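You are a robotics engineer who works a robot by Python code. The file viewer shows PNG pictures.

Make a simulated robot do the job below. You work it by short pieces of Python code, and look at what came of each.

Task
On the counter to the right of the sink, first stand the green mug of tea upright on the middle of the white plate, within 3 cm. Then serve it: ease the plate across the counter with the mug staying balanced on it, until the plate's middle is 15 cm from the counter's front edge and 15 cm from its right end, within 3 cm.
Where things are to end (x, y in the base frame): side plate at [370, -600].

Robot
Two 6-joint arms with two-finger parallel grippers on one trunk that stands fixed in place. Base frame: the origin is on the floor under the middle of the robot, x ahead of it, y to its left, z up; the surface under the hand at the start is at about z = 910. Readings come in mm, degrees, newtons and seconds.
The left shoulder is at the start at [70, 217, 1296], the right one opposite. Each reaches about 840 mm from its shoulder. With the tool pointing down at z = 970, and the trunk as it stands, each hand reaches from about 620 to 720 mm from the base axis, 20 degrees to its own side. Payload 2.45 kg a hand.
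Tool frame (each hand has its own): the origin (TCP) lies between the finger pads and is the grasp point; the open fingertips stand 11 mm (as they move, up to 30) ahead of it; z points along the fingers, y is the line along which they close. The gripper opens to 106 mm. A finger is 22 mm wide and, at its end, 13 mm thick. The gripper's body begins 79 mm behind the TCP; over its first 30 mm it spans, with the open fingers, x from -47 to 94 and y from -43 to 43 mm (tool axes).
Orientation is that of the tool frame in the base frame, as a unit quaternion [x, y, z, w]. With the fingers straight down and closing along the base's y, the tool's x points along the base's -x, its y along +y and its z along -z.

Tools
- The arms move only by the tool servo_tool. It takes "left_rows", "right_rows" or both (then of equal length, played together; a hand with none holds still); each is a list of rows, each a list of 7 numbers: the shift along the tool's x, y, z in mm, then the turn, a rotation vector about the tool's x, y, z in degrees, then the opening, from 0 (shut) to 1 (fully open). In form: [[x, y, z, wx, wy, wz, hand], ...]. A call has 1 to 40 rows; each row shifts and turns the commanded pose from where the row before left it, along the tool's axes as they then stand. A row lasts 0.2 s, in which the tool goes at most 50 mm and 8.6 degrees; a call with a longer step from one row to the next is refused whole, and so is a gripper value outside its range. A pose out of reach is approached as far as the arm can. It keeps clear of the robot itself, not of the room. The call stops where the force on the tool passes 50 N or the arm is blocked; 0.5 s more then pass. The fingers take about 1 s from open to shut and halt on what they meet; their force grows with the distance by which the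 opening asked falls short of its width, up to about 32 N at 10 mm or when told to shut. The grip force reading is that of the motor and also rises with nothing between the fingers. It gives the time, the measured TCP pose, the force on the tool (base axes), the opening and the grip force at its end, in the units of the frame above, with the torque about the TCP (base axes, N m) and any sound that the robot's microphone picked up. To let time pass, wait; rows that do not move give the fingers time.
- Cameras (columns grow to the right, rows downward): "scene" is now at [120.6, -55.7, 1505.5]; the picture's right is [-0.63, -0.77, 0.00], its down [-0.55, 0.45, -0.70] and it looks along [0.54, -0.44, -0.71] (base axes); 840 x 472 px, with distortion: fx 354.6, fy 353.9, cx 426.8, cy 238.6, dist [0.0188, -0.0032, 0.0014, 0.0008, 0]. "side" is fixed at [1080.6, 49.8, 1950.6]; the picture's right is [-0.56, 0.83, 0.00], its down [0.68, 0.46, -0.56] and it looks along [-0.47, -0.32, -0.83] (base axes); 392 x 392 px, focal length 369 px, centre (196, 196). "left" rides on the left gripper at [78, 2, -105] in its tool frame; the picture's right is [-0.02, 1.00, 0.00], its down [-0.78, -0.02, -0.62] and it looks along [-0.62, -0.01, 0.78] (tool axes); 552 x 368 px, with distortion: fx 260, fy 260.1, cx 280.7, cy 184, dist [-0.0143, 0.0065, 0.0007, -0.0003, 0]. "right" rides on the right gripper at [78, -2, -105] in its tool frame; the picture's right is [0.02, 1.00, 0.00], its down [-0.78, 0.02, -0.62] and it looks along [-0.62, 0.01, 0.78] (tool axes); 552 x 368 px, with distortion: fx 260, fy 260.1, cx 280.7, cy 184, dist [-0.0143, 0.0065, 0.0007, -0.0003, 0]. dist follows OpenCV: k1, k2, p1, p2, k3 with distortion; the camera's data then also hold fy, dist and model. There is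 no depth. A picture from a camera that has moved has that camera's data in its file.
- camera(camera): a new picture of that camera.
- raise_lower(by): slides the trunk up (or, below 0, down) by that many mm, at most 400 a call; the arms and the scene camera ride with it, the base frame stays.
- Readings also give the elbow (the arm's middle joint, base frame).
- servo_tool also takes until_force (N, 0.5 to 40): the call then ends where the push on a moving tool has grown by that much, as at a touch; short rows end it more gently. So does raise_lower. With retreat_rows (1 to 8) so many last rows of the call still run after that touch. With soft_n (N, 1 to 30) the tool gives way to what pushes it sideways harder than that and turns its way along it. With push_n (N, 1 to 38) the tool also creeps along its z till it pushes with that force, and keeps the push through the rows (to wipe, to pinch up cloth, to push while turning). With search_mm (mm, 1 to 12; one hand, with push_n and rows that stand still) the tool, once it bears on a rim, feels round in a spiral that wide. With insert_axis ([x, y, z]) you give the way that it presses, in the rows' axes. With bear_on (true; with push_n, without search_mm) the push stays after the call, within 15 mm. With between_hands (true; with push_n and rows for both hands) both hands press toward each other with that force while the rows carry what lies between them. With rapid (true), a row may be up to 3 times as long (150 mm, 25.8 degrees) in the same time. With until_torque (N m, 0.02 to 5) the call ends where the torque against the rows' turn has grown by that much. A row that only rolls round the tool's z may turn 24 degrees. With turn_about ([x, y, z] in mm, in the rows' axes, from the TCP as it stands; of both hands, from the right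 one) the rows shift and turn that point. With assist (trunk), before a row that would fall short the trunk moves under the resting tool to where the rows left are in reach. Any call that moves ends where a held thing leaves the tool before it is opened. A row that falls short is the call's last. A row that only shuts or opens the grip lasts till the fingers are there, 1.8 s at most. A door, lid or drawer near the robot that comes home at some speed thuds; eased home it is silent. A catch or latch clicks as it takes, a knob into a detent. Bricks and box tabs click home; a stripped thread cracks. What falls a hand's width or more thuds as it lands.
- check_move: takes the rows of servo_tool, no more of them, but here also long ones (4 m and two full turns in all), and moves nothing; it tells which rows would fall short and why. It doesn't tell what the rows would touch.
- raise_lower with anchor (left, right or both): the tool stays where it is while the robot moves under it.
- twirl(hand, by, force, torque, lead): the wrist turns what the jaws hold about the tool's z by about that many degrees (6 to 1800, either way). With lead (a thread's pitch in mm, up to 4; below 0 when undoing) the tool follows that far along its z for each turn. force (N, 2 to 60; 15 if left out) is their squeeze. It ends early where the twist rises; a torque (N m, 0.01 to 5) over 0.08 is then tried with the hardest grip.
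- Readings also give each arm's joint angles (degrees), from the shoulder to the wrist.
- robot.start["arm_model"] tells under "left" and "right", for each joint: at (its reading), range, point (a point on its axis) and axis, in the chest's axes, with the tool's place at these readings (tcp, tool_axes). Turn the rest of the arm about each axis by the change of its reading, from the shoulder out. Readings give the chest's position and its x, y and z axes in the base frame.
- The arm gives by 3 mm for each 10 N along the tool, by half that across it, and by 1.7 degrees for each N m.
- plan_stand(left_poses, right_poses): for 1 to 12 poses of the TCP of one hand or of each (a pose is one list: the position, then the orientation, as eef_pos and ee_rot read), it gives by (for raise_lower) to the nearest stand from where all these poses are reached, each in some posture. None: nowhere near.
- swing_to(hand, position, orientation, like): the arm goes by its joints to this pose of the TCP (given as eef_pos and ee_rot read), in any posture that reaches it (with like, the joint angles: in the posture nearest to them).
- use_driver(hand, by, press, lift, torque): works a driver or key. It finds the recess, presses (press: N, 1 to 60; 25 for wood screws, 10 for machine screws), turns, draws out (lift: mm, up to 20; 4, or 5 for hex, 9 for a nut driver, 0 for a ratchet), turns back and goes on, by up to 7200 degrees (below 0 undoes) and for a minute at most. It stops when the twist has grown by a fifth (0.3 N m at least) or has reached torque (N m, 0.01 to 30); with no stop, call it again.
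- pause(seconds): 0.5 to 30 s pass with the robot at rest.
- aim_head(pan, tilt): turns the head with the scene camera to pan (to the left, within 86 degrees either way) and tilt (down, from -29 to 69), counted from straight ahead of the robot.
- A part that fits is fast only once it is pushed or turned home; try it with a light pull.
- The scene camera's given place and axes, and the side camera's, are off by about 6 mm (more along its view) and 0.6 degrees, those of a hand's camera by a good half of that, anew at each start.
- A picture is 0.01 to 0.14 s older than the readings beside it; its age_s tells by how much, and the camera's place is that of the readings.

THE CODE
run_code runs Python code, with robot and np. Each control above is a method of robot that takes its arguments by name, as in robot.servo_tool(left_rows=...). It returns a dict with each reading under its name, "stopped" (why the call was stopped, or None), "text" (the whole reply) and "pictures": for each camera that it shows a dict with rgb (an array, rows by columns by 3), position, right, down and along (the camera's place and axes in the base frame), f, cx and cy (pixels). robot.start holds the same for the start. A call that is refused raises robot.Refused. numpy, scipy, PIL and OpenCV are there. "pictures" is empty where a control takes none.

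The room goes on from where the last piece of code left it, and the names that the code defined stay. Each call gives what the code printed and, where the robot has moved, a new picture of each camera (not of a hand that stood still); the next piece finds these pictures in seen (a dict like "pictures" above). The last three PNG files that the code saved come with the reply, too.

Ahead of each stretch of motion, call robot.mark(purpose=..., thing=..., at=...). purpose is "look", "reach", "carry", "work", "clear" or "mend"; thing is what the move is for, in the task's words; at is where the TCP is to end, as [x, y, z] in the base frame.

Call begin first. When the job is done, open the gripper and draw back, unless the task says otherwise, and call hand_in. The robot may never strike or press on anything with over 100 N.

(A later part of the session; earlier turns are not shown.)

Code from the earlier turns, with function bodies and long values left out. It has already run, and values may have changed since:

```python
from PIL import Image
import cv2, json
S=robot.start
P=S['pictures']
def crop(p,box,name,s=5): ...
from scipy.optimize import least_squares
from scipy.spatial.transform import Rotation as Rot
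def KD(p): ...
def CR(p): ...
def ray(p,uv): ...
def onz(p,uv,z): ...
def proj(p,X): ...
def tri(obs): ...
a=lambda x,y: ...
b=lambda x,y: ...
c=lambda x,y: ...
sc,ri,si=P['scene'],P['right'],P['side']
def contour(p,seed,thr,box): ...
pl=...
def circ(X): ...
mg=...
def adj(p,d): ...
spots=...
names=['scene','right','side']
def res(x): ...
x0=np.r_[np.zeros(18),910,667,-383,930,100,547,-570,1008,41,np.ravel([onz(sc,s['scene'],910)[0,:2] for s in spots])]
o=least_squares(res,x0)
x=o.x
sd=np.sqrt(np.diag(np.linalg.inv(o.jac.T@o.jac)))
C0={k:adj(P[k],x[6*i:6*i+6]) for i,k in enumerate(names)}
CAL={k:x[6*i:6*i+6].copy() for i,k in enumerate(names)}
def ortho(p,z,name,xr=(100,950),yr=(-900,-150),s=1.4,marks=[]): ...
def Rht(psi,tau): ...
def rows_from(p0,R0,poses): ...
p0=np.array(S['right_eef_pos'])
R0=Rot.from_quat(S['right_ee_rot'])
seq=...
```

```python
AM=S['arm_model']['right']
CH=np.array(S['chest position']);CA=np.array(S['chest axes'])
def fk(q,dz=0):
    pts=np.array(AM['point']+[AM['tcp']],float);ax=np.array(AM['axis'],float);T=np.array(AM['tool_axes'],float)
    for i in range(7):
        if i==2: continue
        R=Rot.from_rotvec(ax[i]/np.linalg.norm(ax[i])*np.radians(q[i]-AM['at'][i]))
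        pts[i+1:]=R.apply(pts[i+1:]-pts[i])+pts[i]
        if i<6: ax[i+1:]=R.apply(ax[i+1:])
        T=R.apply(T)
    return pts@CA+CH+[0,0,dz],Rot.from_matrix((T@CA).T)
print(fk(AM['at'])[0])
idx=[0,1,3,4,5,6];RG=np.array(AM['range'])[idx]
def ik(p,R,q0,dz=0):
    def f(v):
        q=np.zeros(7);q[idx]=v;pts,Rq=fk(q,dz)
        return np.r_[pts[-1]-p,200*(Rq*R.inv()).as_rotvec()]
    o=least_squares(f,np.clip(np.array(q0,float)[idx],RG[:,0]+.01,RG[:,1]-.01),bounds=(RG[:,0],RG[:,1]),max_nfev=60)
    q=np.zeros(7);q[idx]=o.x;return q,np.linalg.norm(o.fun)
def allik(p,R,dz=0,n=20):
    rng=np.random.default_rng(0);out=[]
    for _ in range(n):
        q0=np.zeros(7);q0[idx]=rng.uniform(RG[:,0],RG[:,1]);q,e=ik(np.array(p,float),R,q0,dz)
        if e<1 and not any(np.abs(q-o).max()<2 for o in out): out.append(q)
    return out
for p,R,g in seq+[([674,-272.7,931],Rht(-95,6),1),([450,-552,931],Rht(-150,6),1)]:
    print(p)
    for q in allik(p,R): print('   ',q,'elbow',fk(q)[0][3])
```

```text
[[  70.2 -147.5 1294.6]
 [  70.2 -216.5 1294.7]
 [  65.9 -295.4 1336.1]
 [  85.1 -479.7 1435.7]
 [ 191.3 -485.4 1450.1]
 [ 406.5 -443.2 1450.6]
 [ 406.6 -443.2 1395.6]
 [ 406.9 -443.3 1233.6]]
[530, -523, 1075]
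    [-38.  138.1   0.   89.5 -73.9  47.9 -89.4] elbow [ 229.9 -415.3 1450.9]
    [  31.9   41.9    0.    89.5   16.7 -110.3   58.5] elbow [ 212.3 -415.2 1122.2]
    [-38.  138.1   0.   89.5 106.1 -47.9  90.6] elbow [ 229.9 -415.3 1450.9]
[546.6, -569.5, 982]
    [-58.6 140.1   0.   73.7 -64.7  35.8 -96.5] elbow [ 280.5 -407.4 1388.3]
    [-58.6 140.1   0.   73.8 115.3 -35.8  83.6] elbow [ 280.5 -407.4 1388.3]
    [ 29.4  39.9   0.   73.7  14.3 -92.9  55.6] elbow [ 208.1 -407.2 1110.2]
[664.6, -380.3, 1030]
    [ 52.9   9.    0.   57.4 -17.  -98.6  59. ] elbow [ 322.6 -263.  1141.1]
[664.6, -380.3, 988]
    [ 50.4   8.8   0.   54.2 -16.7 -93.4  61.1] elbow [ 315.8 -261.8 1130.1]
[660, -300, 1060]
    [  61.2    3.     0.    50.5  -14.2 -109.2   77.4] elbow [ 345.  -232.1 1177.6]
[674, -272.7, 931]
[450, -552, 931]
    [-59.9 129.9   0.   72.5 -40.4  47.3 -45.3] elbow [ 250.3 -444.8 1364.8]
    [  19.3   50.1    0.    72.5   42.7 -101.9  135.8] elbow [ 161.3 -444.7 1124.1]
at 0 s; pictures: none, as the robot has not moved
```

```python
MUG=np.array([546.6,-569.5]);PL=np.array([664.6,-380.3]);GOAL=np.array([367.,-598.])
def pushpath(c0,goal,th0=252,phi0=88,n=200):
    u=np.linspace(0,1,n+1)
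    def mk(v):
        th=np.radians(v[0]+(th0-v[0])*(1-u)**2);d=np.c_[np.cos(th),np.sin(th)]
        return c0+np.r_[[[0,0]],np.cumsum((d[1:]+d[:-1])/2,0)]*v[1]/n,np.degrees(th)
    v=least_squares(lambda v:mk(v)[0][-1]-goal,[200,380]).x
    cs,th=mk(v);pe=v[0]-180+4;phi=pe+(phi0-pe)*(1-u)**1.7
    return cs,th,phi,v[1]
cs,th,phi,L=pushpath(PL,GOAL);print(L,np.c_[cs,th,phi,phi+180-th][::20])
for dz in (-50,-80):
  for psi in (-85,):
    Rg=Rht(psi,40);G=np.r_[MUG,976];pre=G-Rg.apply([0,0,110])
    print('dz',dz,psi,pre)
    q=[32,42,0,89,17,-100,58]
    way=[(pre,Rg),(G,Rg),(G+[0,0,45],Rg),(np.r_[PL,1021],Rg),(np.r_[PL,982],Rg),(np.r_[PL+[0,80],985],Rht(-88,30)),(np.r_[PL+[4,108],932],Rht(-92,8))]
    way+=[(np.r_[cs[i]+96*np.array([np.cos(np.radians(phi[i])),np.sin(np.radians(phi[i]))]),928],Rht(phi[i]-180,8)) for i in range(0,201,40)]
    way+=[(way[-1][0]+[40,16,5],way[-1][1]),(way[-1][0]+[70,50,130],Rht(-120,20))]
    for j,(p,R) in enumerate(way):
        q,e=ik(p,R,q,dz);pts=fk(q,dz)[0];print(p,q,round(e,1),pts[3],round(np.linalg.norm(pts[5]-pts[1])))
        if j==0:qp=q
    for t in np.linspace(0,1,9):
        pts,R=fk(np.array(AM['at'])*(1-t)+qp*t,dz);print('  sw',pts[-1],pts[5],pts[3])
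```

```text
383.3890560843642 [[ 664.6 -380.3  252.    88.    16. ]
 [ 649.5 -415.5  241.8   77.3   15.4]
 [ 628.8 -447.7  232.7   67.3   14.6]
 [ 603.5 -476.4  224.7   58.2   13.5]
 [ 574.6 -501.6  217.7   50.    12.2]
 [ 543.1 -523.5  211.9   42.6   10.8]
 [ 509.7 -542.3  207.    36.3    9.2]
 [ 475.  -558.5  203.3   30.9    7.6]
 [ 439.4 -572.8  200.6   26.7    6.1]
 [ 403.3 -585.7  199.    23.8    4.8]
 [ 367.  -598.   198.5   22.5    4. ]]
dz -50 -85 [ 540.4 -499.1 1060.3]
[ 540.4 -499.1 1060.3] [  37.5   26.1    0.    90.1  -18.9 -115.    60.6] 0.2 [ 256.6 -347.2 1050.8] 480
[ 546.6 -569.5  976. ] [ 32.3  32.6   0.   77.3 -10.2 -98.7  67. ] 0.0 [ 229.3 -376.8 1048.6] 521
[ 546.6 -569.5 1021. ] [  36.1   33.8    0.    79.6  -10.  -103.7   63.7] 0.0 [ 239.8 -382.  1062.3] 514
[ 664.6 -380.3 1021. ] [  57.9    2.7    0.    50.8  -38.9 -100.    72.7] 0.0 [ 337.8 -230.6 1111.9] 586
[ 664.6 -380.3  982. ] [ 55.6   2.7   0.   47.9 -38.4 -96.1  76.1] 0.0 [ 332.3 -230.3 1101.3] 591
[ 664.6 -300.3  985. ] [  59.6   -2.6    0.    45.   -32.2 -102.6   82.4] 0.0 [ 341.7 -203.  1119.9] 595
[ 668.6 -272.3  932. ] [ 62.    2.6   0.   36.1  -6.9 -98.   88.8] 0.0 [ 346.5 -229.7 1131.1] 608
[ 668.  -284.4  928. ] [ 61.9   3.8   0.   35.5  -6.3 -97.2  87.9] 0.0 [ 346.  -235.9 1130.7] 609
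[ 665.8 -359.1  928. ] [ 74.7  10.6   0.   10.9  -5.  -87.1 102.7] 2.4 [ 360.1 -271.3 1195.9] 623
[ 636.3 -428.1  928. ] [ 74.2  17.7   0.   10.9  -2.6 -88.8 113. ] 0.5 [ 351.1 -306.9 1195.8] 623
[ 587.1 -485.5  928. ] [ 78.3  24.5   0.    2.   -2.1 -87.5 119.7] 10.6 [ 341.4 -339.9 1218.7] 621
[ 525.2 -529.6  928. ] [ 77.   31.3   0.    2.   -0.  -91.5 122.4] 30.2 [ 324.6 -371.1 1216.3] 621
[ 455.7 -561.3  928. ] [ 75.   38.1   0.    2.    2.3 -95.6 119.8] 54.5 [ 304.2 -399.9 1212.5] 621
[ 495.7 -545.3  933. ] [ 76.8  34.4   0.    2.    0.8 -93.9 123.5] 40.1 [ 316.1 -384.5 1217.3] 621
[ 525.7 -511.3 1058. ] [  90.2   25.3    0.     2.   -20.1 -104.6   93.7] 52.4 [ 339.2 -343.6 1275.3] 621
  sw [ 406.9 -443.3 1183.6] [ 406.5 -443.2 1400.6] [  85.1 -479.7 1385.7]
  sw [ 421.7 -493.1 1164. ] [ 403.8 -470.9 1379.1] [  85.  -502.1 1332.2]
  sw [ 438.7 -533.4 1142. ] [ 406.9 -489.4 1352.1] [  93.  -513.  1276.2]
  sw [ 457.  -562.2 1119. ] [ 416.3 -497.3 1322. ] [ 109.  -512.1 1221.2]
  sw [ 475.9 -577.8 1096.8] [ 431.9 -493.6 1291.9] [ 132.1 -499.4 1169.9]
  sw [ 494.6 -579.3 1077.5] [ 452.9 -477.8 1264.7] [ 160.7 -475.4 1125.4]
  sw [ 512.5 -566.2 1063.4] [ 477.6 -449.8 1243.2] [ 192.7 -441.  1089.7]
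  sw [ 528.3 -539.1 1056.9] [ 503.6 -410.2 1229.8] [ 225.6 -397.7 1064.5]
  sw [ 540.5 -499.1 1060.2] [ 528.3 -360.1 1226.4] [ 256.6 -347.2 1050.8]
dz -80 -85 [ 540.4 -499.1 1060.3]
[ 540.4 -499.1 1060.3] [  40.3   25.8    0.    90.1  -21.  -115.    58. ] 10.9 [ 266.3 -346.  1029.7] 480
[ 546.6 -569.5  976. ] [  34.7   33.5    0.    79.   -10.  -102.1   64.9] 0.0 [ 235.9 -380.6 1027.4] 516
[ 546.6 -569.5 1021. ] [  39.2   34.3    0.    80.4  -10.5 -106.7   61.3] 0.0 [ 248.6 -383.9 1042.7] 512
[ 664.6 -380.3 1021. ] [  60.2    2.8    0.    51.9  -39.4 -102.6   70.4] 0.0 [ 343.  -230.7 1092.9] 583
[ 664.6 -380.3  982. ] [ 57.3   2.7   0.   50.3 -38.7 -99.1  73.5] 0.0 [ 336.4 -230.5 1079.1] 587
[ 664.6 -300.3  985. ] [  61.6   -2.6    0.    46.8  -32.6 -105.8   80.5] 0.0 [ 345.8 -202.9 1099.3] 593
[ 668.6 -272.3  932. ] [  63.1    2.6    0.    39.3   -7.  -102.3   88.2] 0.0 [ 348.7 -229.9 1106.5] 604
[ 668.  -284.4  928. ] [  62.8    3.8    0.    39.    -6.4 -101.6   87.3] 0.0 [ 347.9 -236.2 1105.5] 604
[ 665.8 -359.1  928. ] [ 74.7  10.8   0.   16.2  -5.  -92.8 102.1] 0.0 [ 360.  -271.9 1166. ] 622
[ 636.3 -428.1  928. ] [ 70.4  18.1   0.   23.1  -1.4 -97.5 112.6] 0.0 [ 346.6 -309.1 1147.8] 619
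[ 587.1 -485.5  928. ] [  58.6   26.7    0.    41.4    6.9 -106.8  121.8] 0.0 [ 312.6 -350.2 1101.4] 601
[ 525.2 -529.6  928. ] [  45.6   37.2    0.    57.6   20.1 -113.1  131.2] 0.0 [ 260.2 -396.5 1069.9] 572
[ 455.7 -561.3  928. ] [  28.8   51.9    0.    72.3   40.9 -113.4  141.2] 0.0 [ 184.7 -450.5 1067.8] 536
[ 495.7 -545.3  933. ] [  39.7   43.     0.    64.    28.  -115.   136.9] 0.0 [ 232.  -419.3 1065.9] 557
[ 525.7 -511.3 1058. ] [  79.9   26.     0.    25.1  -17.1 -115.    89.4] 50.8 [ 338.7 -347.  1196.8] 618
  sw [ 406.9 -443.3 1153.6] [ 406.5 -443.2 1370.6] [  85.1 -479.7 1355.7]
  sw [ 422.4 -494.  1136.1] [ 403.  -470.9 1351. ] [  84.5 -502.1 1302.1]
  sw [ 440.2 -535.1 1116.6] [ 405.6 -489.4 1325.9] [  92.7 -513.  1246.2]
  sw [ 459.5 -564.6 1096.5] [ 415.  -497.2 1297.9] [ 109.6 -512.  1191.4]
  sw [ 479.4 -580.7 1077.6] [ 430.9 -493.4 1270.2] [ 134.2 -499.2 1140.9]
  sw [ 499.1 -582.5 1061.9] [ 452.4 -477.3 1245.8] [ 164.6 -474.9 1097.6]
  sw [ 517.8 -569.6 1051.7] [ 477.7 -449.1 1227.6] [ 198.7 -440.4 1063.6]
  sw [ 534.2 -542.4 1049.3] [ 504.3 -409.2 1217.9] [ 233.5 -396.8 1040.8]
  sw [ 546.4 -502.3 1056.6] [ 529.  -358.7 1218.4] [ 266.3 -346.  1029.7]
at 0 s; pictures: none, as the robot has not moved
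```

```python
U=(GOAL-PL)/np.linalg.norm(GOAL-PL);print(U,np.degrees(np.arctan2(-U[1],-U[0])),np.linalg.norm(GOAL-PL))
def tip2tcp(tip,R): return np.array(tip,float)-R.apply([0,0,30])
for dz,ps,ta in ((110,36,20),(130,36,22),(110,20,20)):
    Rg=Rht(-62,42);G=np.r_[MUG,976];pre=G-Rg.apply([0,0,115]);Rp=Rht(0,42);Rd=Rht(ps,ta)
    print('dz',dz,ps,ta)
    q=[32,42,0,89,17,-100,58]
    way=[(pre,Rg),(G,Rg),(G+[0,0,45],Rg),(np.r_[PL,1021],Rp),(np.r_[PL,982],Rp),(np.r_[PL+[-85,-25],1000],Rht(15,32))]
    way+=[(tip2tcp(np.r_[PL+U*(64+s),920],Rd),Rd) for s in np.linspace(0,375,5)]
    way+=[(way[-1][0]+[-20,0,140],Rd),(way[-1][0]+[20,90,140],Rht(0,25))]
    for j,(p,R) in enumerate(way):
        q,e=ik(p,R,q,dz);pts=fk(q,dz)[0];print(p,q,round(e,1),pts[3],round(np.linalg.norm(pts[5]-pts[1])))
        if j==0:qp=q
    qs,e=ik(fk(AM['at'])[0][-1],R0,AM['at'],dz);print('anch',qs,e)
    for t in np.linspace(0,1,7):
        pts,R=fk(qs*(1-t)+qp*t,dz);pts2,R=fk(np.array(AM['at'])*(1-t)+qp*t,dz);print('  sw',pts[-1],pts2[-1])
```

```text
[-0.8 -0.6] 36.18617249500887 368.7262534726813
dz 110 36 20
[ 510.5 -501.6 1061.5] [  5.7  35.7   0.  100.4  -1.7 -86.6  64.5] 0.0 [ 123.8 -390.2 1167.2] 443
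[ 546.6 -569.5  976. ] [ 14.8  31.8   0.   71.7  -5.1 -65.3  60.9] 0.0 [ 163.4 -373.3 1167.7] 537
[ 546.6 -569.5 1021. ] [ 14.3  35.4   0.   79.   -1.2 -72.1  59.7] 0.0 [ 159.1 -388.8 1176.9] 516
[ 664.6 -380.3 1021. ] [ 21.9  23.7   0.   75.3  26.8 -56.6  -7. ] 0.0 [ 199.3 -335.9 1162.8] 527
[ 664.6 -380.3  982. ] [ 21.8  21.8   0.   68.9  26.8 -50.6  -9.9] 0.0 [ 200.5 -326.9 1159.2] 545
[ 579.6 -405.3 1000. ] [ 11.6  36.4   0.   82.6  46.9 -65.6 -21.3] 0.0 [ 147.6 -393.  1176. ] 505
[ 604.6 -424.1  948.2] [ 35.1  27.7   0.   46.4  39.3 -74.1 -57.8] 0.0 [ 246.1 -354.5 1206.1] 593
[ 529.  -479.5  948.2] [ 18.3  40.    0.   61.7  54.4 -74.6 -56.6] 0.0 [ 169.8 -407.9 1197.6] 563
[ 453.3 -534.8  948.2] [  1.2  54.4   0.   68.2  73.5 -67.5 -59.1] 0.0 [ 103.4 -458.5 1232.1] 547
[ 377.6 -590.2  948.2] [-19.7  69.7   0.   68.2  99.4 -55.4 -69.3] 0.0 [  63.4 -495.5 1297.3] 547
[ 302.  -645.5  948.2] [-44.7  82.9   0.   61.7 137.  -46.5 -93.2] 0.0 [  65.5 -511.8 1357.7] 563
[ 282.  -645.5 1088.2] [-34.4  90.    0.   45.5 138.3 -79.  -95.1] 60.2 [  94.8 -514.  1387.9] 595
[ 322.  -555.5 1088.2] [-23.8  90.    0.   75.2 109.3 -66.6 -23.6] 114.9 [  97.4 -514.  1392.6] 528
anch [  7.7  90.    0.  108.   92.6 -98.1  18.2] 3.6224455525020702
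  sw [ 409.3 -442.7 1233.9] [ 406.9 -443.3 1343.6]
  sw [ 438.3 -466.5 1197.5] [ 430.8 -489.1 1288.9]
  sw [ 463.2 -485.5 1163.6] [ 454.5 -520.5 1233.4]
  sw [ 482.9 -499.1 1132.5] [ 475.9 -537.1 1180. ]
  sw [ 497.2 -506.7 1104.6] [ 493.1 -538.8 1131.8]
  sw [ 506.2 -507.7 1080.6] [ 504.8 -526.6 1091.4]
  sw [ 510.5 -501.6 1061.5] [ 510.5 -501.6 1061.5]
dz 130 36 22
[ 510.5 -501.6 1061.5] [  5.   33.9   0.   98.1  -3.6 -83.7  64.7] 0.0 [ 121.4 -382.3 1181.1] 451
[ 546.6 -569.5  976. ] [ 15.4  30.3   0.   67.9  -7.  -62.   61.5] 0.0 [ 167.1 -366.4 1184.7] 548
[ 546.6 -569.5 1021. ] [ 14.4  33.8   0.   76.   -2.9 -69.1  60.2] 0.0 [ 160.4 -381.9 1192.4] 525
[ 664.6 -380.3 1021. ] [ 21.7  22.7   0.   72.2  26.8 -53.5  -8.4] 0.0 [ 199.4 -331.3 1180.6] 536
[ 664.6 -380.3  982. ] [ 22.2  20.8   0.   65.   27.1 -47.3 -11.8] 0.0 [ 202.9 -322.3 1178.4] 555
[ 579.6 -405.3 1000. ] [ 11.6  34.7   0.   79.7  46.1 -63.4 -23.4] 0.0 [ 148.7 -385.7 1190.9] 514
[ 603.9 -424.7  947.8] [ 35.3  27.3   0.   41.8  41.7 -69.6 -61.2] 0.0 [ 247.2 -353.1 1226. ] 600
[ 528.2 -480.   947.8] [ 18.2  39.    0.   57.8  56.2 -70.8 -60.2] 0.0 [ 170.6 -403.8 1214.2] 572
[ 452.5 -535.4  947.8] [  2.   52.    0.   64.   74.3 -65.2 -63.6] 0.0 [ 106.4 -450.9 1242.5] 557
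[ 376.9 -590.7  947.8] [-15.3  64.4   0.   63.5  97.  -56.7 -73.9] 0.0 [  65.  -484.7 1292.6] 559
[ 301.2 -646.1  947.8] [-29.8  71.8   0.   56.  120.6 -53.3 -91.9] 0.0 [  49.8 -499.1 1329.1] 575
[ 281.2 -646.1 1087.8] [-41.1  90.    0.   46.1 146.7 -74.4 -99.8] 53.7 [  92.6 -514.  1405.1] 594
[ 321.2 -556.1 1087.8] [-28.8  90.    0.   75.1 112.6 -60.3 -26.4] 109.2 [  96.2 -514.  1410.3] 528
anch [  4.3  90.    0.  108.1  91.6 -95.3  18.2] 5.013598910610302
  sw [ 410.2 -442.5 1233.8] [ 406.9 -443.3 1363.6]
  sw [ 439.2 -468.1 1198.4] [ 433.1 -491.1 1307.5]
  sw [ 463.7 -488.5 1165. ] [ 458.  -524.3 1249.5]
  sw [ 483.  -502.9 1133.8] [ 479.3 -541.9 1192.7]
  sw [ 496.8 -510.4 1105.6] [ 495.5 -543.6 1140.3]
  sw [ 505.7 -510.1 1081.1] [ 505.9 -529.7 1095.4]
  sw [ 510.5 -501.6 1061.5] [ 510.5 -501.6 1061.5]
dz 110 20 20
[ 510.5 -501.6 1061.5] [  5.7  35.7   0.  100.4  -1.7 -86.6  64.5] 0.0 [ 123.8 -390.2 1167.2] 443
[ 546.6 -569.5  976. ] [ 14.8  31.8   0.   71.7  -5.1 -65.3  60.9] 0.0 [ 163.4 -373.3 1167.7] 537
[ 546.6 -569.5 1021. ] [ 14.3  35.4   0.   79.   -1.2 -72.1  59.7] 0.0 [ 159.1 -388.8 1176.9] 516
[ 664.6 -380.3 1021. ] [ 21.9  23.7   0.   75.3  26.8 -56.6  -7. ] 0.0 [ 199.3 -335.9 1162.8] 527
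[ 664.6 -380.3  982. ] [ 21.8  21.8   0.   68.9  26.8 -50.6  -9.9] 0.0 [ 200.5 -326.9 1159.2] 545
[ 579.6 -405.3 1000. ] [ 11.6  36.4   0.   82.6  46.9 -65.6 -21.3] 0.0 [ 147.6 -393.  1176. ] 505
[ 603.3 -421.6  948.2] [ 29.4  27.2   0.   55.8  35.4 -72.1 -37. ] 0.0 [ 226.1 -352.7 1188.8] 576
[ 527.6 -476.9  948.2] [ 13.   40.6   0.   69.3  50.9 -70.6 -35.5] 0.0 [ 150.  -410.1 1191.2] 544
[ 452.  -532.3  948.2] [ -5.4  56.9   0.   75.5  71.1 -60.4 -37. ] 0.0 [  84.6 -465.8 1240.2] 527
[ 376.3 -587.6  948.2] [-32.3  77.6   0.   75.7 105.3 -41.  -49.3] 0.0 [  61.2 -507.1 1334.9] 526
[ 300.6 -643.   948.2] [-57.2  90.    0.   64.6 155.4 -36.7 -86.6] 10.7 [  86.4 -514.  1379.7] 556
[ 280.6 -643.  1088.2] [-34.9  90.    0.   45.8 138.7 -76.3 -80.2] 75.9 [  94.6 -514.  1387.6] 594
[ 320.6 -553.  1088.2] [-23.7  90.    0.   76.  108.5 -66.7 -22.5] 116.4 [  97.4 -514.  1392.7] 525
anch [  7.7  90.    0.  108.   92.6 -98.1  18.2] 3.6224455525020702
  sw [ 409.3 -442.7 1233.9] [ 406.9 -443.3 1343.6]
  sw [ 438.3 -466.5 1197.5] [ 430.8 -489.1 1288.9]
  sw [ 463.2 -485.5 1163.6] [ 454.5 -520.5 1233.4]
  sw [ 482.9 -499.1 1132.5] [ 475.9 -537.1 1180. ]
  sw [ 497.2 -506.7 1104.6] [ 493.1 -538.8 1131.8]
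  sw [ 506.2 -507.7 1080.6] [ 504.8 -526.6 1091.4]
  sw [ 510.5 -501.6 1061.5] [ 510.5 -501.6 1061.5]
at 0 s; pictures: none, as the robot has not moved
```

```python
Rg=Rht(-64,42);G=np.r_[MUG,976];pre=G-Rg.apply([0,0,125])
qp,e=ik(pre,Rg,[20,40,0,100,0,-100,60],0);print(pre,qp,e)
for t in np.linspace(0,1,11):
    pts,R=fk(np.array(AM['at'])*(1-t)+qp*t,0);print(pts[-1],pts[-1]+R.apply([0,66,11]),pts[-1]+R.apply([0,-66,11]),pts[3])
q=qp
Rp=Rht(0,42)
for ps,ta in ((25,26),(30,25)):
  Rd=Rht(ps,ta);q=qp
  way=[(G,Rg,0),(np.r_[PL,1021],Rp,75),(np.r_[PL,982],Rp,75)]+[(tip2tcp(np.r_[PL+U*(64+s),920],Rd),Rd,150) for s in np.linspace(0,375,5)]
  way+=[(way[-1][0]+[-20,-25,55],Rd,150)]
  for p,R,dz in way:
    q,e=ik(p,R,q,dz);pts=fk(q,dz)[0];print(p,q,round(e,1),pts[3],round(np.linalg.norm(pts[5]-pts[1])))
```

```text
[ 509.9 -494.3 1068.9] [  15.8   41.8    0.   108.9    4.9 -104.3   61.8] 2.9337708799611975e-12
[ 406.9 -443.3 1233.6] [ 406.9 -377.3 1222.6] [ 407.  -509.3 1222.6] [  85.1 -479.7 1435.7]
[ 414.  -468.5 1207.8] [ 418.8 -403.5 1192.5] [ 409.8 -534.9 1201.2] [  87.1 -495.8 1400.2]
[ 423.4 -489.  1182.7] [ 433.8 -425.7 1163.7] [ 414.5 -555.2 1180.1] [  90.6 -506.9 1363. ]
[ 434.7 -504.7 1159.1] [ 451.4 -443.7 1137. ] [ 420.4 -570.1 1159.7] [  95.5 -512.9 1324.9]
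[ 447.4 -515.6 1137.4] [ 470.8 -457.7 1113.4] [ 427.1 -579.3 1140.4] [ 101.8 -513.7 1286.5]
[ 460.6 -522.  1118.2] [ 491.2 -467.8 1093.5] [ 434.  -583.2 1122.5] [ 109.4 -509.3 1248.6]
[ 473.6 -523.9 1102. ] [ 511.7 -474.4 1077.9] [ 440.5 -581.8 1106.3] [ 118.1 -499.8 1211.8]
[ 485.8 -521.7 1088.9] [ 531.2 -477.7 1066.9] [ 446.1 -575.5 1091.9] [ 127.7 -485.3 1176.9]
[ 496.4 -515.8 1079. ] [ 548.5 -478.1 1060.5] [ 450.4 -564.5 1079.5] [ 137.9 -466.1 1144.5]
[ 504.6 -506.6 1072.4] [ 562.6 -476.1 1058.6] [ 453.1 -549.1 1069.1] [ 148.6 -442.5 1115.2]
[ 509.9 -494.3 1068.9] [ 572.5 -472.  1060.7] [ 453.8 -529.9 1060.7] [ 159.3 -414.9 1089.4]
[ 546.6 -569.5  976. ] [ 16.9  39.4   0.   85.9   2.4 -82.2  59.3] 0.0 [ 165.5 -405.4 1083.4] 495
[ 664.6 -380.3 1021. ] [ 22.7  25.3   0.   79.9  27.3 -61.7  -4.9] 0.0 [ 201.6 -343.6 1133. ] 514
[ 664.6 -380.3  982. ] [ 21.8  23.5   0.   74.7  26.8 -56.   -7.3] 0.0 [ 199.3 -335.  1127.3] 529
[ 601.  -423.6  947. ] [ 28.5  27.3   0.   47.2  44.3 -61.7 -50.3] 0.0 [ 222.6 -353.1 1226.6] 592
[ 525.4 -479.   947. ] [ 12.2  39.    0.   60.7  58.8 -61.2 -50.2] 0.0 [ 148.3 -403.7 1224.9] 565
[ 449.7 -534.3  947. ] [ -3.6  51.6   0.   65.8  77.6 -54.9 -54.9] 0.0 [  88.4 -449.7 1258.3] 553
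[ 374.  -589.7  947. ] [-19.8  63.    0.   64.3 102.  -47.1 -68. ] 0.0 [  52.3 -481.5 1307.4] 557
[ 298.4 -645.   947. ] [-31.7  68.7   0.   55.8 126.4 -46.6 -88.4] 0.0 [  38.7 -493.7 1337. ] 576
[ 278.4 -670.  1002. ] [ -55.5   85.5    0.    55.6  164.   -47.  -103.9] 7.7 [  68.  -513.1 1407.1] 576
[ 546.6 -569.5  976. ] [ 16.9  39.4   0.   85.9   2.4 -82.2  59.3] 0.0 [ 165.5 -405.4 1083.4] 495
[ 664.6 -380.3 1021. ] [ 22.7  25.3   0.   79.9  27.3 -61.7  -4.9] 0.0 [ 201.6 -343.6 1133. ] 514
[ 664.6 -380.3  982. ] [ 21.8  23.5   0.   74.7  26.8 -56.   -7.3] 0.0 [ 199.3 -335.  1127.3] 529
[ 602.  -424.4  947.2] [ 31.9  27.2   0.   42.4  44.6 -63.4 -57.2] 0.0 [ 235.3 -352.3 1235.6] 600
[ 526.3 -479.8  947.2] [ 15.2  38.5   0.   57.3  58.8 -64.1 -56.8] 0.0 [ 159.8 -401.6 1227.6] 573
[ 450.6 -535.1  947.2] [ -0.4  50.6   0.   62.8  76.8 -58.8 -61.2] 0.0 [  98.8 -446.5 1255.7] 560
[ 375.  -590.5  947.2] [-15.8  61.5   0.   61.4  99.1 -52.2 -73. ] 0.0 [  60.2 -477.9 1299.8] 563
[ 299.3 -645.8  947.2] [-26.5  66.9   0.   52.7 120.3 -51.8 -91.2] 0.0 [  44.7 -490.3 1327.2] 582
[ 279.3 -670.8 1002.2] [ -56.7   87.     0.    55.6  164.   -48.  -107.2] 3.0 [  73.5 -513.6 1411.3] 576
at 0 s; pictures: none, as the robot has not moved
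```

```python
robot.mark(purpose='reach',thing='green mug of tea',at=[float(v) for v in G])
r=robot.swing_to(hand='right',position=pre.tolist(),orientation=Rg.as_quat().tolist(),like=qp.tolist())
print(r['text'])
```

```text
clock: 3.5
left_eef_pos: [641.5, 215.2, 1040.5]
left_ee_rot: [0.0, 1.0, 0.001, -0.001]
left_contact_force: [-0.1, -0.1, -0.7]
left_ft_torque: [0.01, 0.0, 0.02]
left_gripper_width: 106.2
left_finger_force: 0.1
left_joint angles: [55.4, 0.0, 0.0, 59.3, -0.1, -114.6, 0.0]
left_elbow: [330.9, 219.9, 1151.2]
right_eef_pos: [509.0, -494.9, 1068.0]
right_ee_rot: [0.494, 0.793, -0.189, 0.303]
right_contact_force: [0.2, -0.7, -0.2]
right_ft_torque: [-0.02, -0.02, 0.0]
right_gripper_width: 105.9
right_finger_force: 0.0
right_joint angles: [15.0, 42.9, 0.0, 110.0, 6.0, -104.5, 62.6]
right_elbow: [157.1, -417.8, 1094.1]
trunk travel left (down, up): [-769.0, 171.0]
chest position: [4.5, -1.0, 1294.4]
chest axes: [[1.0, 0.0, -0.0033], [0.0, 1.0, 0.0009], [0.0033, -0.0009, 1.0]]
head pan, tilt: [-39.4, 45.4]
at 3 s; pictures: scene, right, side
```

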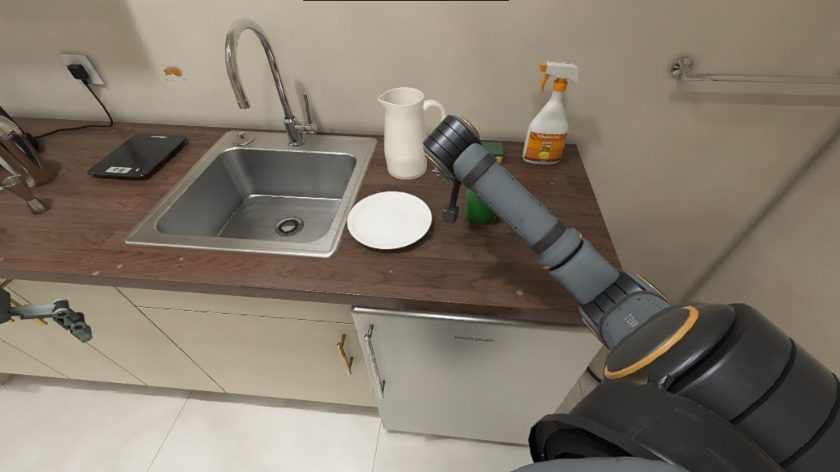

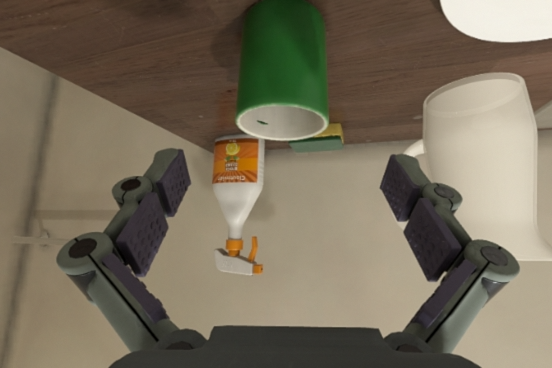

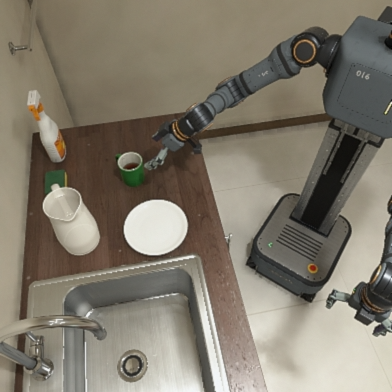

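```python
P1=dict(seen)
def ring(cx,cy,z,r,n=48):
    t=np.linspace(0,2*np.pi,n,endpoint=False);return np.c_[cx+r*np.cos(t),cy+r*np.sin(t),np.full(n,z)]
def overlay(p,box,name,sets,s=5):
    im=np.array(Image.fromarray(p['rgb']).crop(box).resize(((box[2]-box[0])*s,(box[3]-box[1])*s),Image.BICUBIC))
    for X in sets:
        for u,v in proj(p,X):
            if abs(u)<3000 and abs(v)<3000: cv2.circle(im,(int(round((u-box[0]+.5)*s-.5)),int(round((v-box[1]+.5)*s-.5))),2,(255,0,0),-1)
    Image.fromarray(im).save(name)
cam=adj(P1['right'],CAL['right'])
overlay(cam,(200,0,552,160),'a.png',[ring(*MUG,1004.8,41),ring(*MUG,909.4,36),ring(*PL,929.7,99.8)],4)
```

```text
at 3 s; pictures: a.png
```

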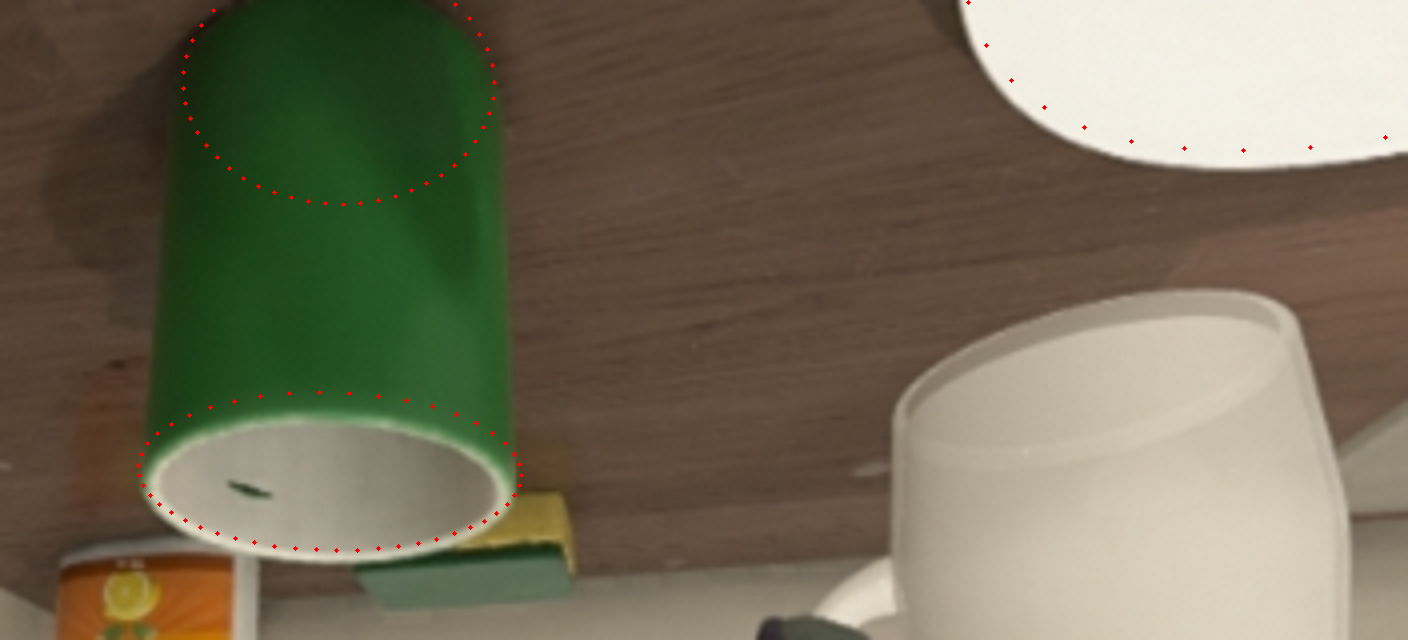

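```python
e1=lambda x,y:(200+(x+.5)/4-.5,(y+.5)/4-.5)
mg1=[e1(*p) for p in [(143,485),(160,520),(220,549),(330,563),(420,554),(485,529),(517,488),(490,450),(420,422),(330,412),(240,421),(175,446)]]
pl1=[e1(*p) for p in [(961,5),(972,50),(1005,100),(1060,138),(1130,161),(1230,170),(1320,165),(1400,154)]]
def res2(x):
    cam=adj(P1['right'],x[6:12])
    return np.r_[res(x),(np.linalg.norm(onz(cam,mg1,x[25])[:,:2]-x[23:25],axis=1)-x[26])/1.2,(np.linalg.norm(onz(cam,pl1,x[21])[:,:2]-x[19:21],axis=1)-x[22])/1.2]
o=least_squares(res2,x);x=o.x;sd=np.sqrt(np.diag(np.linalg.inv(o.jac.T@o.jac)))
print(o.cost,x[:18].reshape(3,6).round(2),x[18:27],sd[18:27],x[27:].reshape(-1,2))
```

```text
22.65439077443287 [[-1.8  0.9  4.2  0.3  0.1 -0.2]
 [-2.5 -0.  -4.9  0.3 -0.1  0.3]
 [-0.1 -1.1  3.5 -0.1 -0.3 -0.2]] [ 912.3  663.1 -381.9  932.7   99.6  545.1 -570.7 1007.8   40.9] [1.9 1.2 1.6 1.8 0.4 0.8 1.5 1.5 0.3] [[  331.2  -465.9]
 [  541.8  -296.6]
 [  514.3  -814.2]
 [  786.5  -429.6]
 [  151.1  -597.7]
 [  589.1 -1036.1]]
at 3 s; pictures: none, as the robot has not moved
```

```python
CAL={k:x[6*i:6*i+6].copy() for i,k in enumerate(names)}
MUG=np.array([545.2,-570.5]);PL=np.array([663.3,-381.7]);G=np.r_[MUG,977]
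from scipy.spatial.transform import Slerp
def cur(r): return np.array(r['right_eef_pos']),Rot.from_quat(r['right_ee_rot'])
ease=lambda t:t*t*(3-2*t)
def sl(Ra,Rb,t): return Ra*Rot.from_rotvec((Ra.inv()*Rb).as_rotvec()*t)
def show(r):
    print('stopped',r['stopped']);print('\n'.join(l for l in r['text'].split('\n') if not l.startswith(('left','chest axes','head'))))
p,R=cur(r);n=8
poses=[(p+(G-p)*ease(i/n),sl(R,Rg,ease(i/n)),1) for i in range(1,n+1)]+[(G,Rg,.8),(G,Rg,.62)]
robot.mark(purpose='reach',thing='green mug of tea',at=G.tolist())
r=robot.servo_tool(right_rows=rows_from(p,R,poses));show(r)
```

```text
stopped None
clock: 6.7
right_eef_pos: [544.4, -569.9, 977.8]
right_ee_rot: [0.493, 0.792, -0.191, 0.306]
right_contact_force: [-0.3, 0.8, 0.4]
right_mean force: [-0.09, 0.21, 0.14]
right_ft_torque: [-0.06, 0.05, 0.0]
right_gripper_width: 77.4
right_finger_force: 31.9
right_joint angles: [15.6, 40.4, 0.0, 87.7, 3.0, -82.6, 60.2]
right_elbow: [160.3, -410.3, 1086.5]
right joints allow a turn about the tool's z of: [110.0, -230.0]
trunk travel left (down, up): [-769.0, 171.0]
chest position: [4.7, -1.0, 1294.4]
at 7 s; pictures: scene, right, side
```

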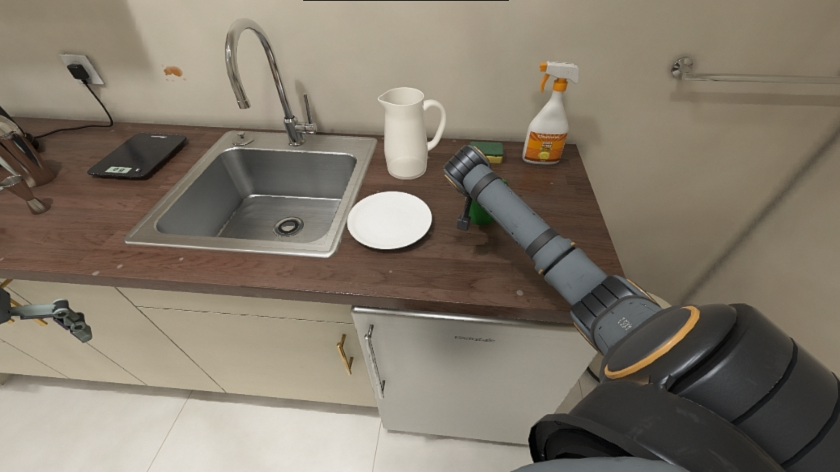

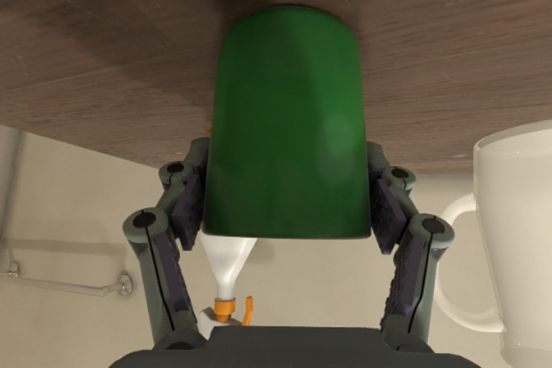

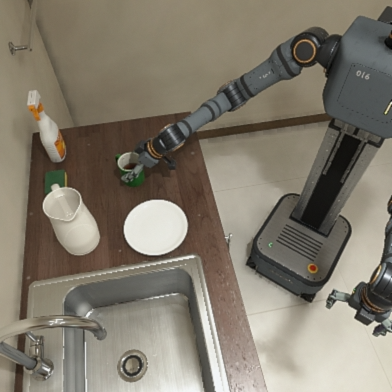

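```python
P2=dict(seen);r_grasp=r
robot.mark(purpose='carry',thing='green mug of tea',at=[*PL.tolist(),983.])
r=robot.raise_lower(by=70);show(r)
```

```text
stopped None
clock: 8.1
right_eef_pos: [545.7, -569.5, 1047.5]
right_ee_rot: [0.493, 0.792, -0.19, 0.304]
right_contact_force: [-0.4, 0.2, -4.4]
right_ft_torque: [-0.01, -0.01, 0.02]
right_gripper_width: 77.4
right_finger_force: 32.2
right_joint angles: [15.6, 40.5, 0.0, 87.6, 3.2, -82.7, 60.2]
right_elbow: [162.0, -410.7, 1156.7]
trunk travel left (down, up): [-839.0, 101.0]
chest position: [4.7, -2.2, 1367.0]
at 8 s; pictures: scene, right, left, side
```

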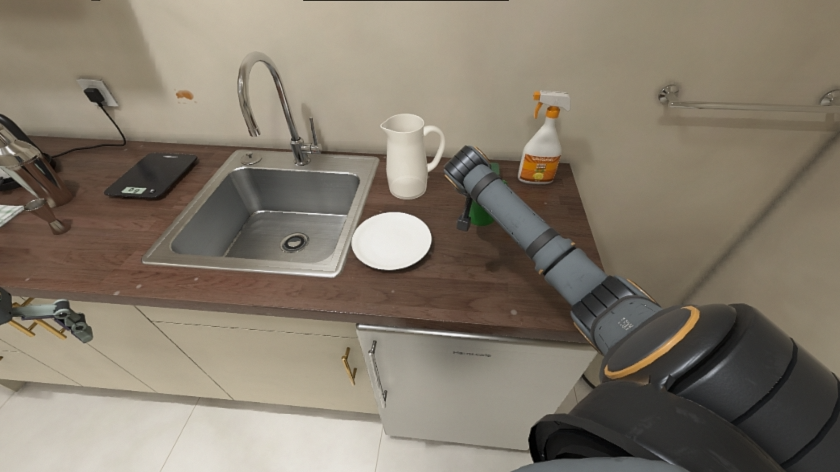

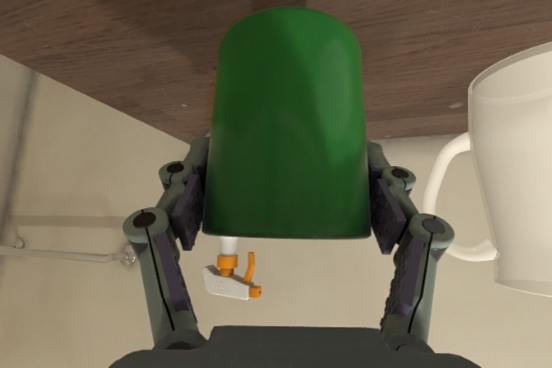

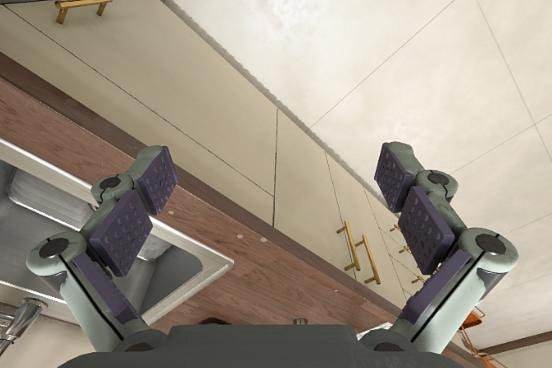

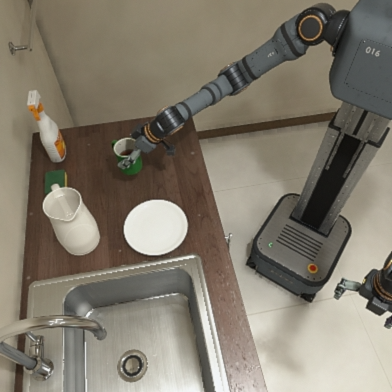

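```python
P3=dict(seen)
p,R=cur(r);n=18;T=np.r_[PL+[-0.5,0],1000]
poses=[]
for i in range(1,n+1):
    t=i/n;h=ease(min(1,t/0.95));v=ease(np.clip((t-.35)/.65,0,1))
    poses.append((np.r_[p[:2]+(T[:2]-p[:2])*h,p[2]+(T[2]-p[2])*v],Rot.from_euler('z',64*h,degrees=True)*R,.62))
rows=rows_from(p,R,poses)
ck=robot.check_move(right_rows=rows)['text'];print(ck)
if 'short' not in ck:
    r=robot.servo_tool(right_rows=rows);show(r)
```

```text
every row is in reach
stopped None
clock: 11.9
right_eef_pos: [664.5, -383.3, 1000.5]
right_ee_rot: [0.002, 0.934, -0.002, 0.358]
right_contact_force: [-0.9, 0.0, -5.4]
right_ft_torque: [0.03, 0.02, 0.0]
right_gripper_width: 77.4
right_finger_force: 31.7
right_joint angles: [21.2, 25.3, 0.0, 79.6, 27.2, -59.6, -4.8]
right_elbow: [194.3, -343.5, 1126.1]
right joints allow a turn about the tool's z of: [170.0, -160.0]
trunk travel left (down, up): [-839.0, 101.0]
chest position: [5.2, -0.7, 1366.6]
at 12 s; pictures: scene, right, side
```

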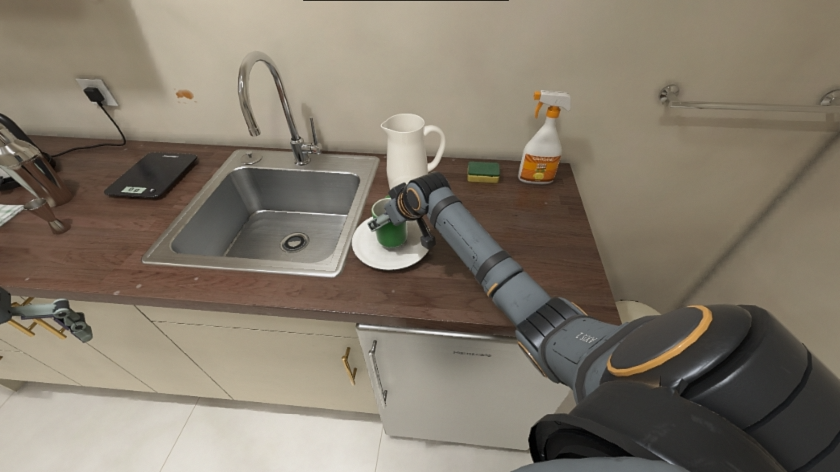

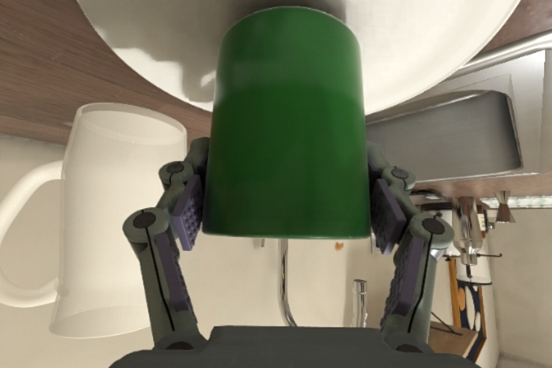

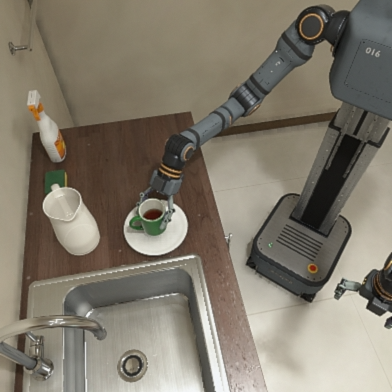

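```python
P4=dict(seen)
cam=adj(P4['right'],CAL['right'])
p,R=cur(r);pg,Rgm=cur(r_grasp)
off=Rgm.inv().apply(np.r_[MUG,911]-pg);mb=p+R.apply(off);print(mb)
overlay(cam,(0,0,552,260),'a.png',[ring(*PL,932.7,99.6,96),ring(*mb,32),ring(*mb[:2],mb[2]+96,41)],3)
overlay(adj(P4['side'],CAL['side']),(110,180,200,270),'b.png',[ring(*PL,932.7,99.6),ring(*mb,32),ring(*mb[:2],mb[2]+96,41)],9)
```

```text
[ 665.  -382.9  933.7]
at 12 s; pictures: a.png, b.png
```

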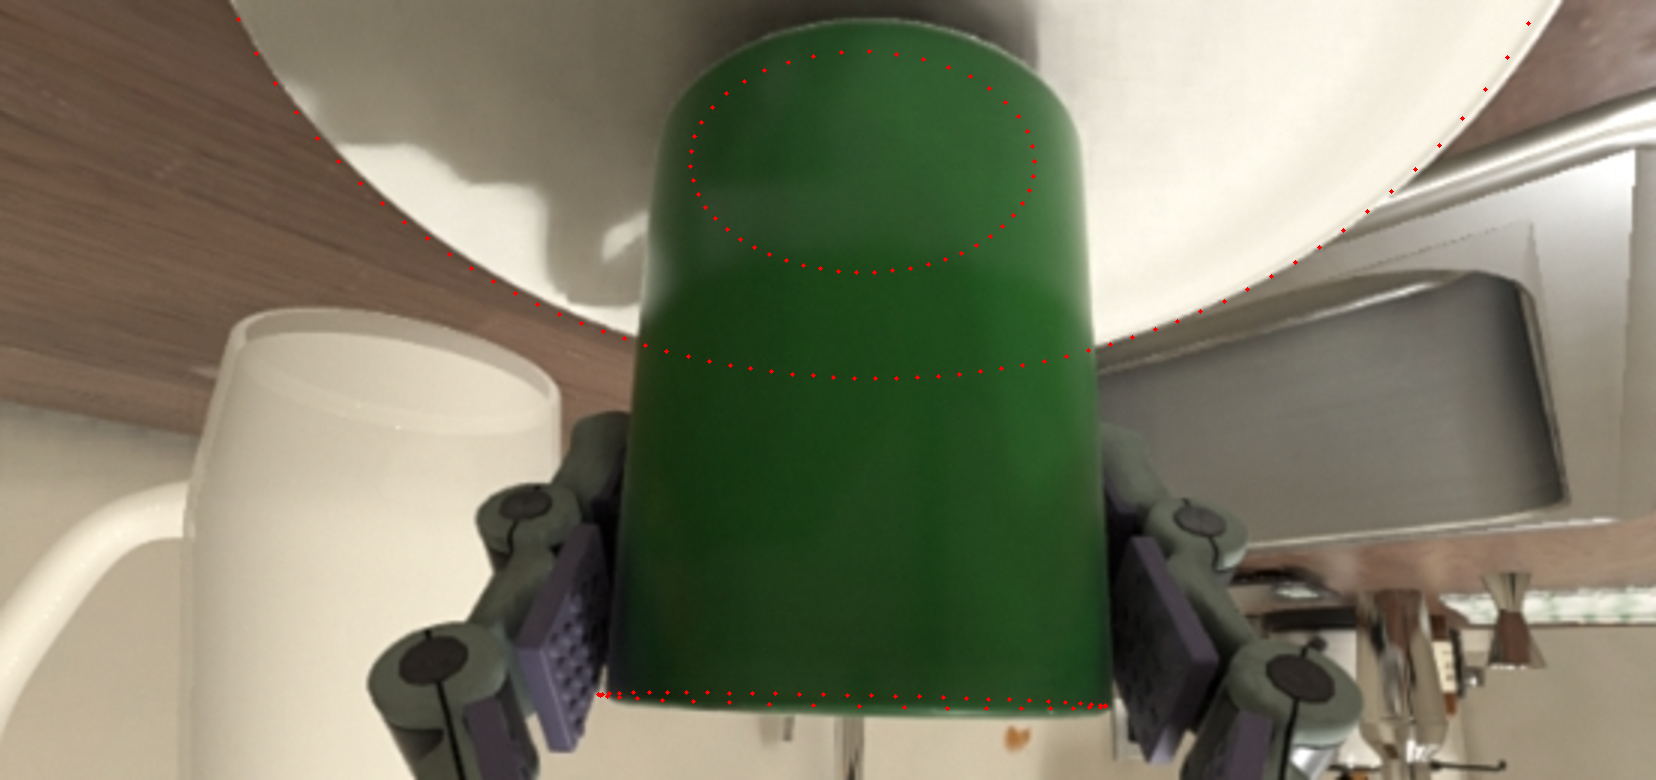

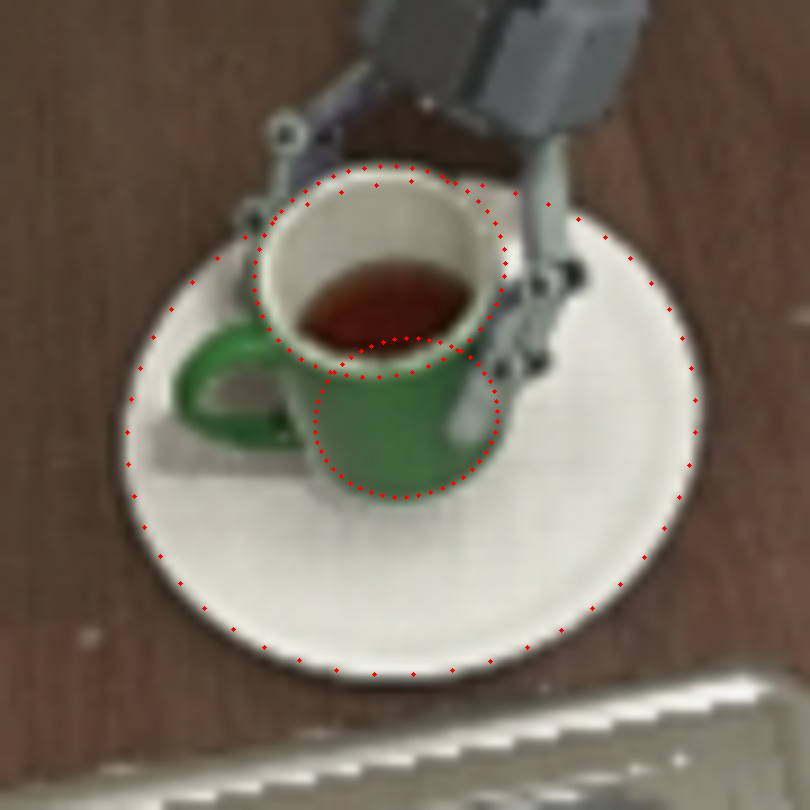

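```python
p,R=cur(r)
zs=np.cumsum([2.5,2.5,2.5,2,1.5]+[1]*12)
poses=[(p+[0,min(1,d/9)*1.5,-d],R,.62) for d in zs]
r=robot.servo_tool(right_rows=rows_from(p,R,poses),until_force=3.5);show(r)
```

```text
stopped stopped in row 14 (right hand): the force on the tool changed by as much as was asked; the commanded pose now lies on the row's line, as far along as the tool got
clock: 15.2
right_eef_pos: [663.3, -381.7, 985.5]
right_ee_rot: [0.001, 0.933, -0.001, 0.359]
right_contact_force: [-0.7, 0.0, -3.1]
right_ft_torque: [-0.02, -0.03, -0.01]
right_gripper_width: 77.4
right_finger_force: 32.2
right_joint angles: [20.6, 24.4, 0.0, 77.8, 26.8, -57.0, -5.6]
right_elbow: [192.6, -337.1, 1121.9]
right joints allow a turn about the tool's z of: [170.0, -160.0]
trunk travel left (down, up): [-839.0, 101.0]
chest position: [4.9, -0.6, 1366.5]
stopped in row 14 (right hand): the force on the tool changed by as much as was asked; the commanded pose now lies on the row's line, as far along as the tool got
at 15 s; pictures: scene, right, side
```

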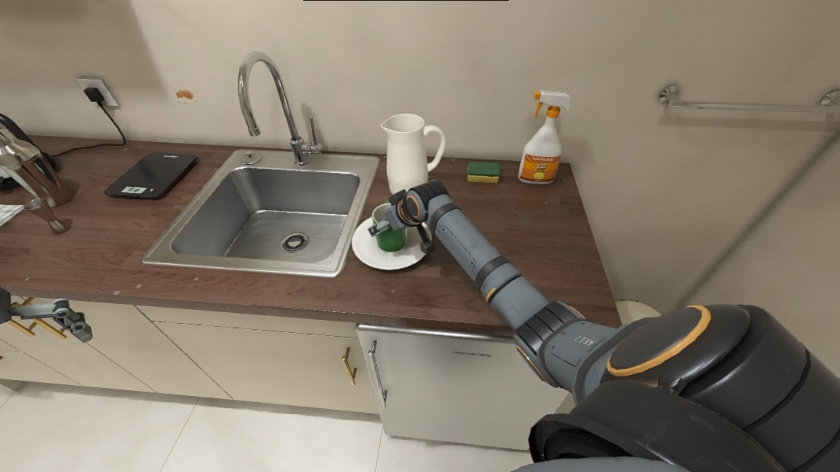

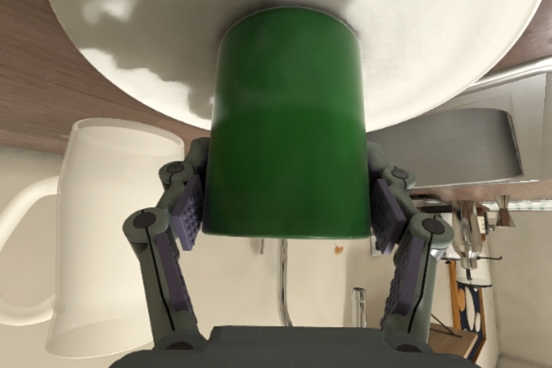

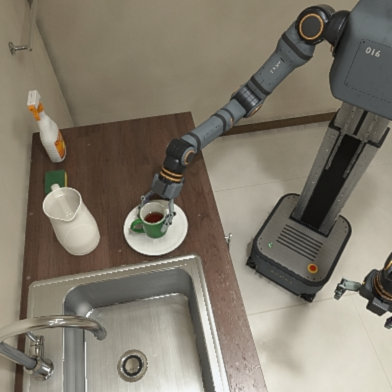

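```python
P5=dict(seen)
p,R=cur(r)
robot.mark(purpose='clear',thing='green mug of tea',at=(p+[0,0,69]).tolist())
q=p+[0,0,-.7]
r=robot.servo_tool(right_rows=rows_from(p,R,[(q,R,.62),(q,R,.8),(q,R,1)]));show(r)
if r['right_gripper_width']>100:
    r=robot.raise_lower(by=70);show(r)
```

```text
stopped None
clock: 16.4
right_eef_pos: [663.6, -381.4, 983.2]
right_ee_rot: [0.001, 0.933, 0.0, 0.36]
right_contact_force: [-0.1, 0.0, 0.7]
right_mean force: [0.09, 0.36, -0.22]
right_ft_torque: [-0.02, 0.03, 0.02]
right_gripper_width: 106.1
right_finger_force: 0.0
right_joint angles: [20.6, 24.3, 0.0, 77.4, 27.0, -56.8, -5.8]
right_elbow: [192.6, -337.1, 1121.9]
right joints allow a turn about the tool's z of: [170.0, -160.0]
trunk travel left (down, up): [-839.0, 101.0]
chest position: [4.8, -1.7, 1365.7]
stopped None
clock: 18.0
right_eef_pos: [663.6, -380.5, 1052.9]
right_ee_rot: [0.001, 0.933, 0.0, 0.359]
right_contact_force: [0.8, -0.3, 0.2]
right_ft_torque: [0.05, -0.01, 0.0]
right_gripper_width: 106.1
right_finger_force: 0.0
right_joint angles: [20.5, 24.3, 0.0, 77.4, 27.0, -56.7, -5.8]
right_elbow: [192.0, -339.9, 1195.2]
trunk travel left (down, up): [-909.0, 31.0]
chest position: [5.2, -1.7, 1437.4]
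at 18 s; pictures: scene, right, left, side
```

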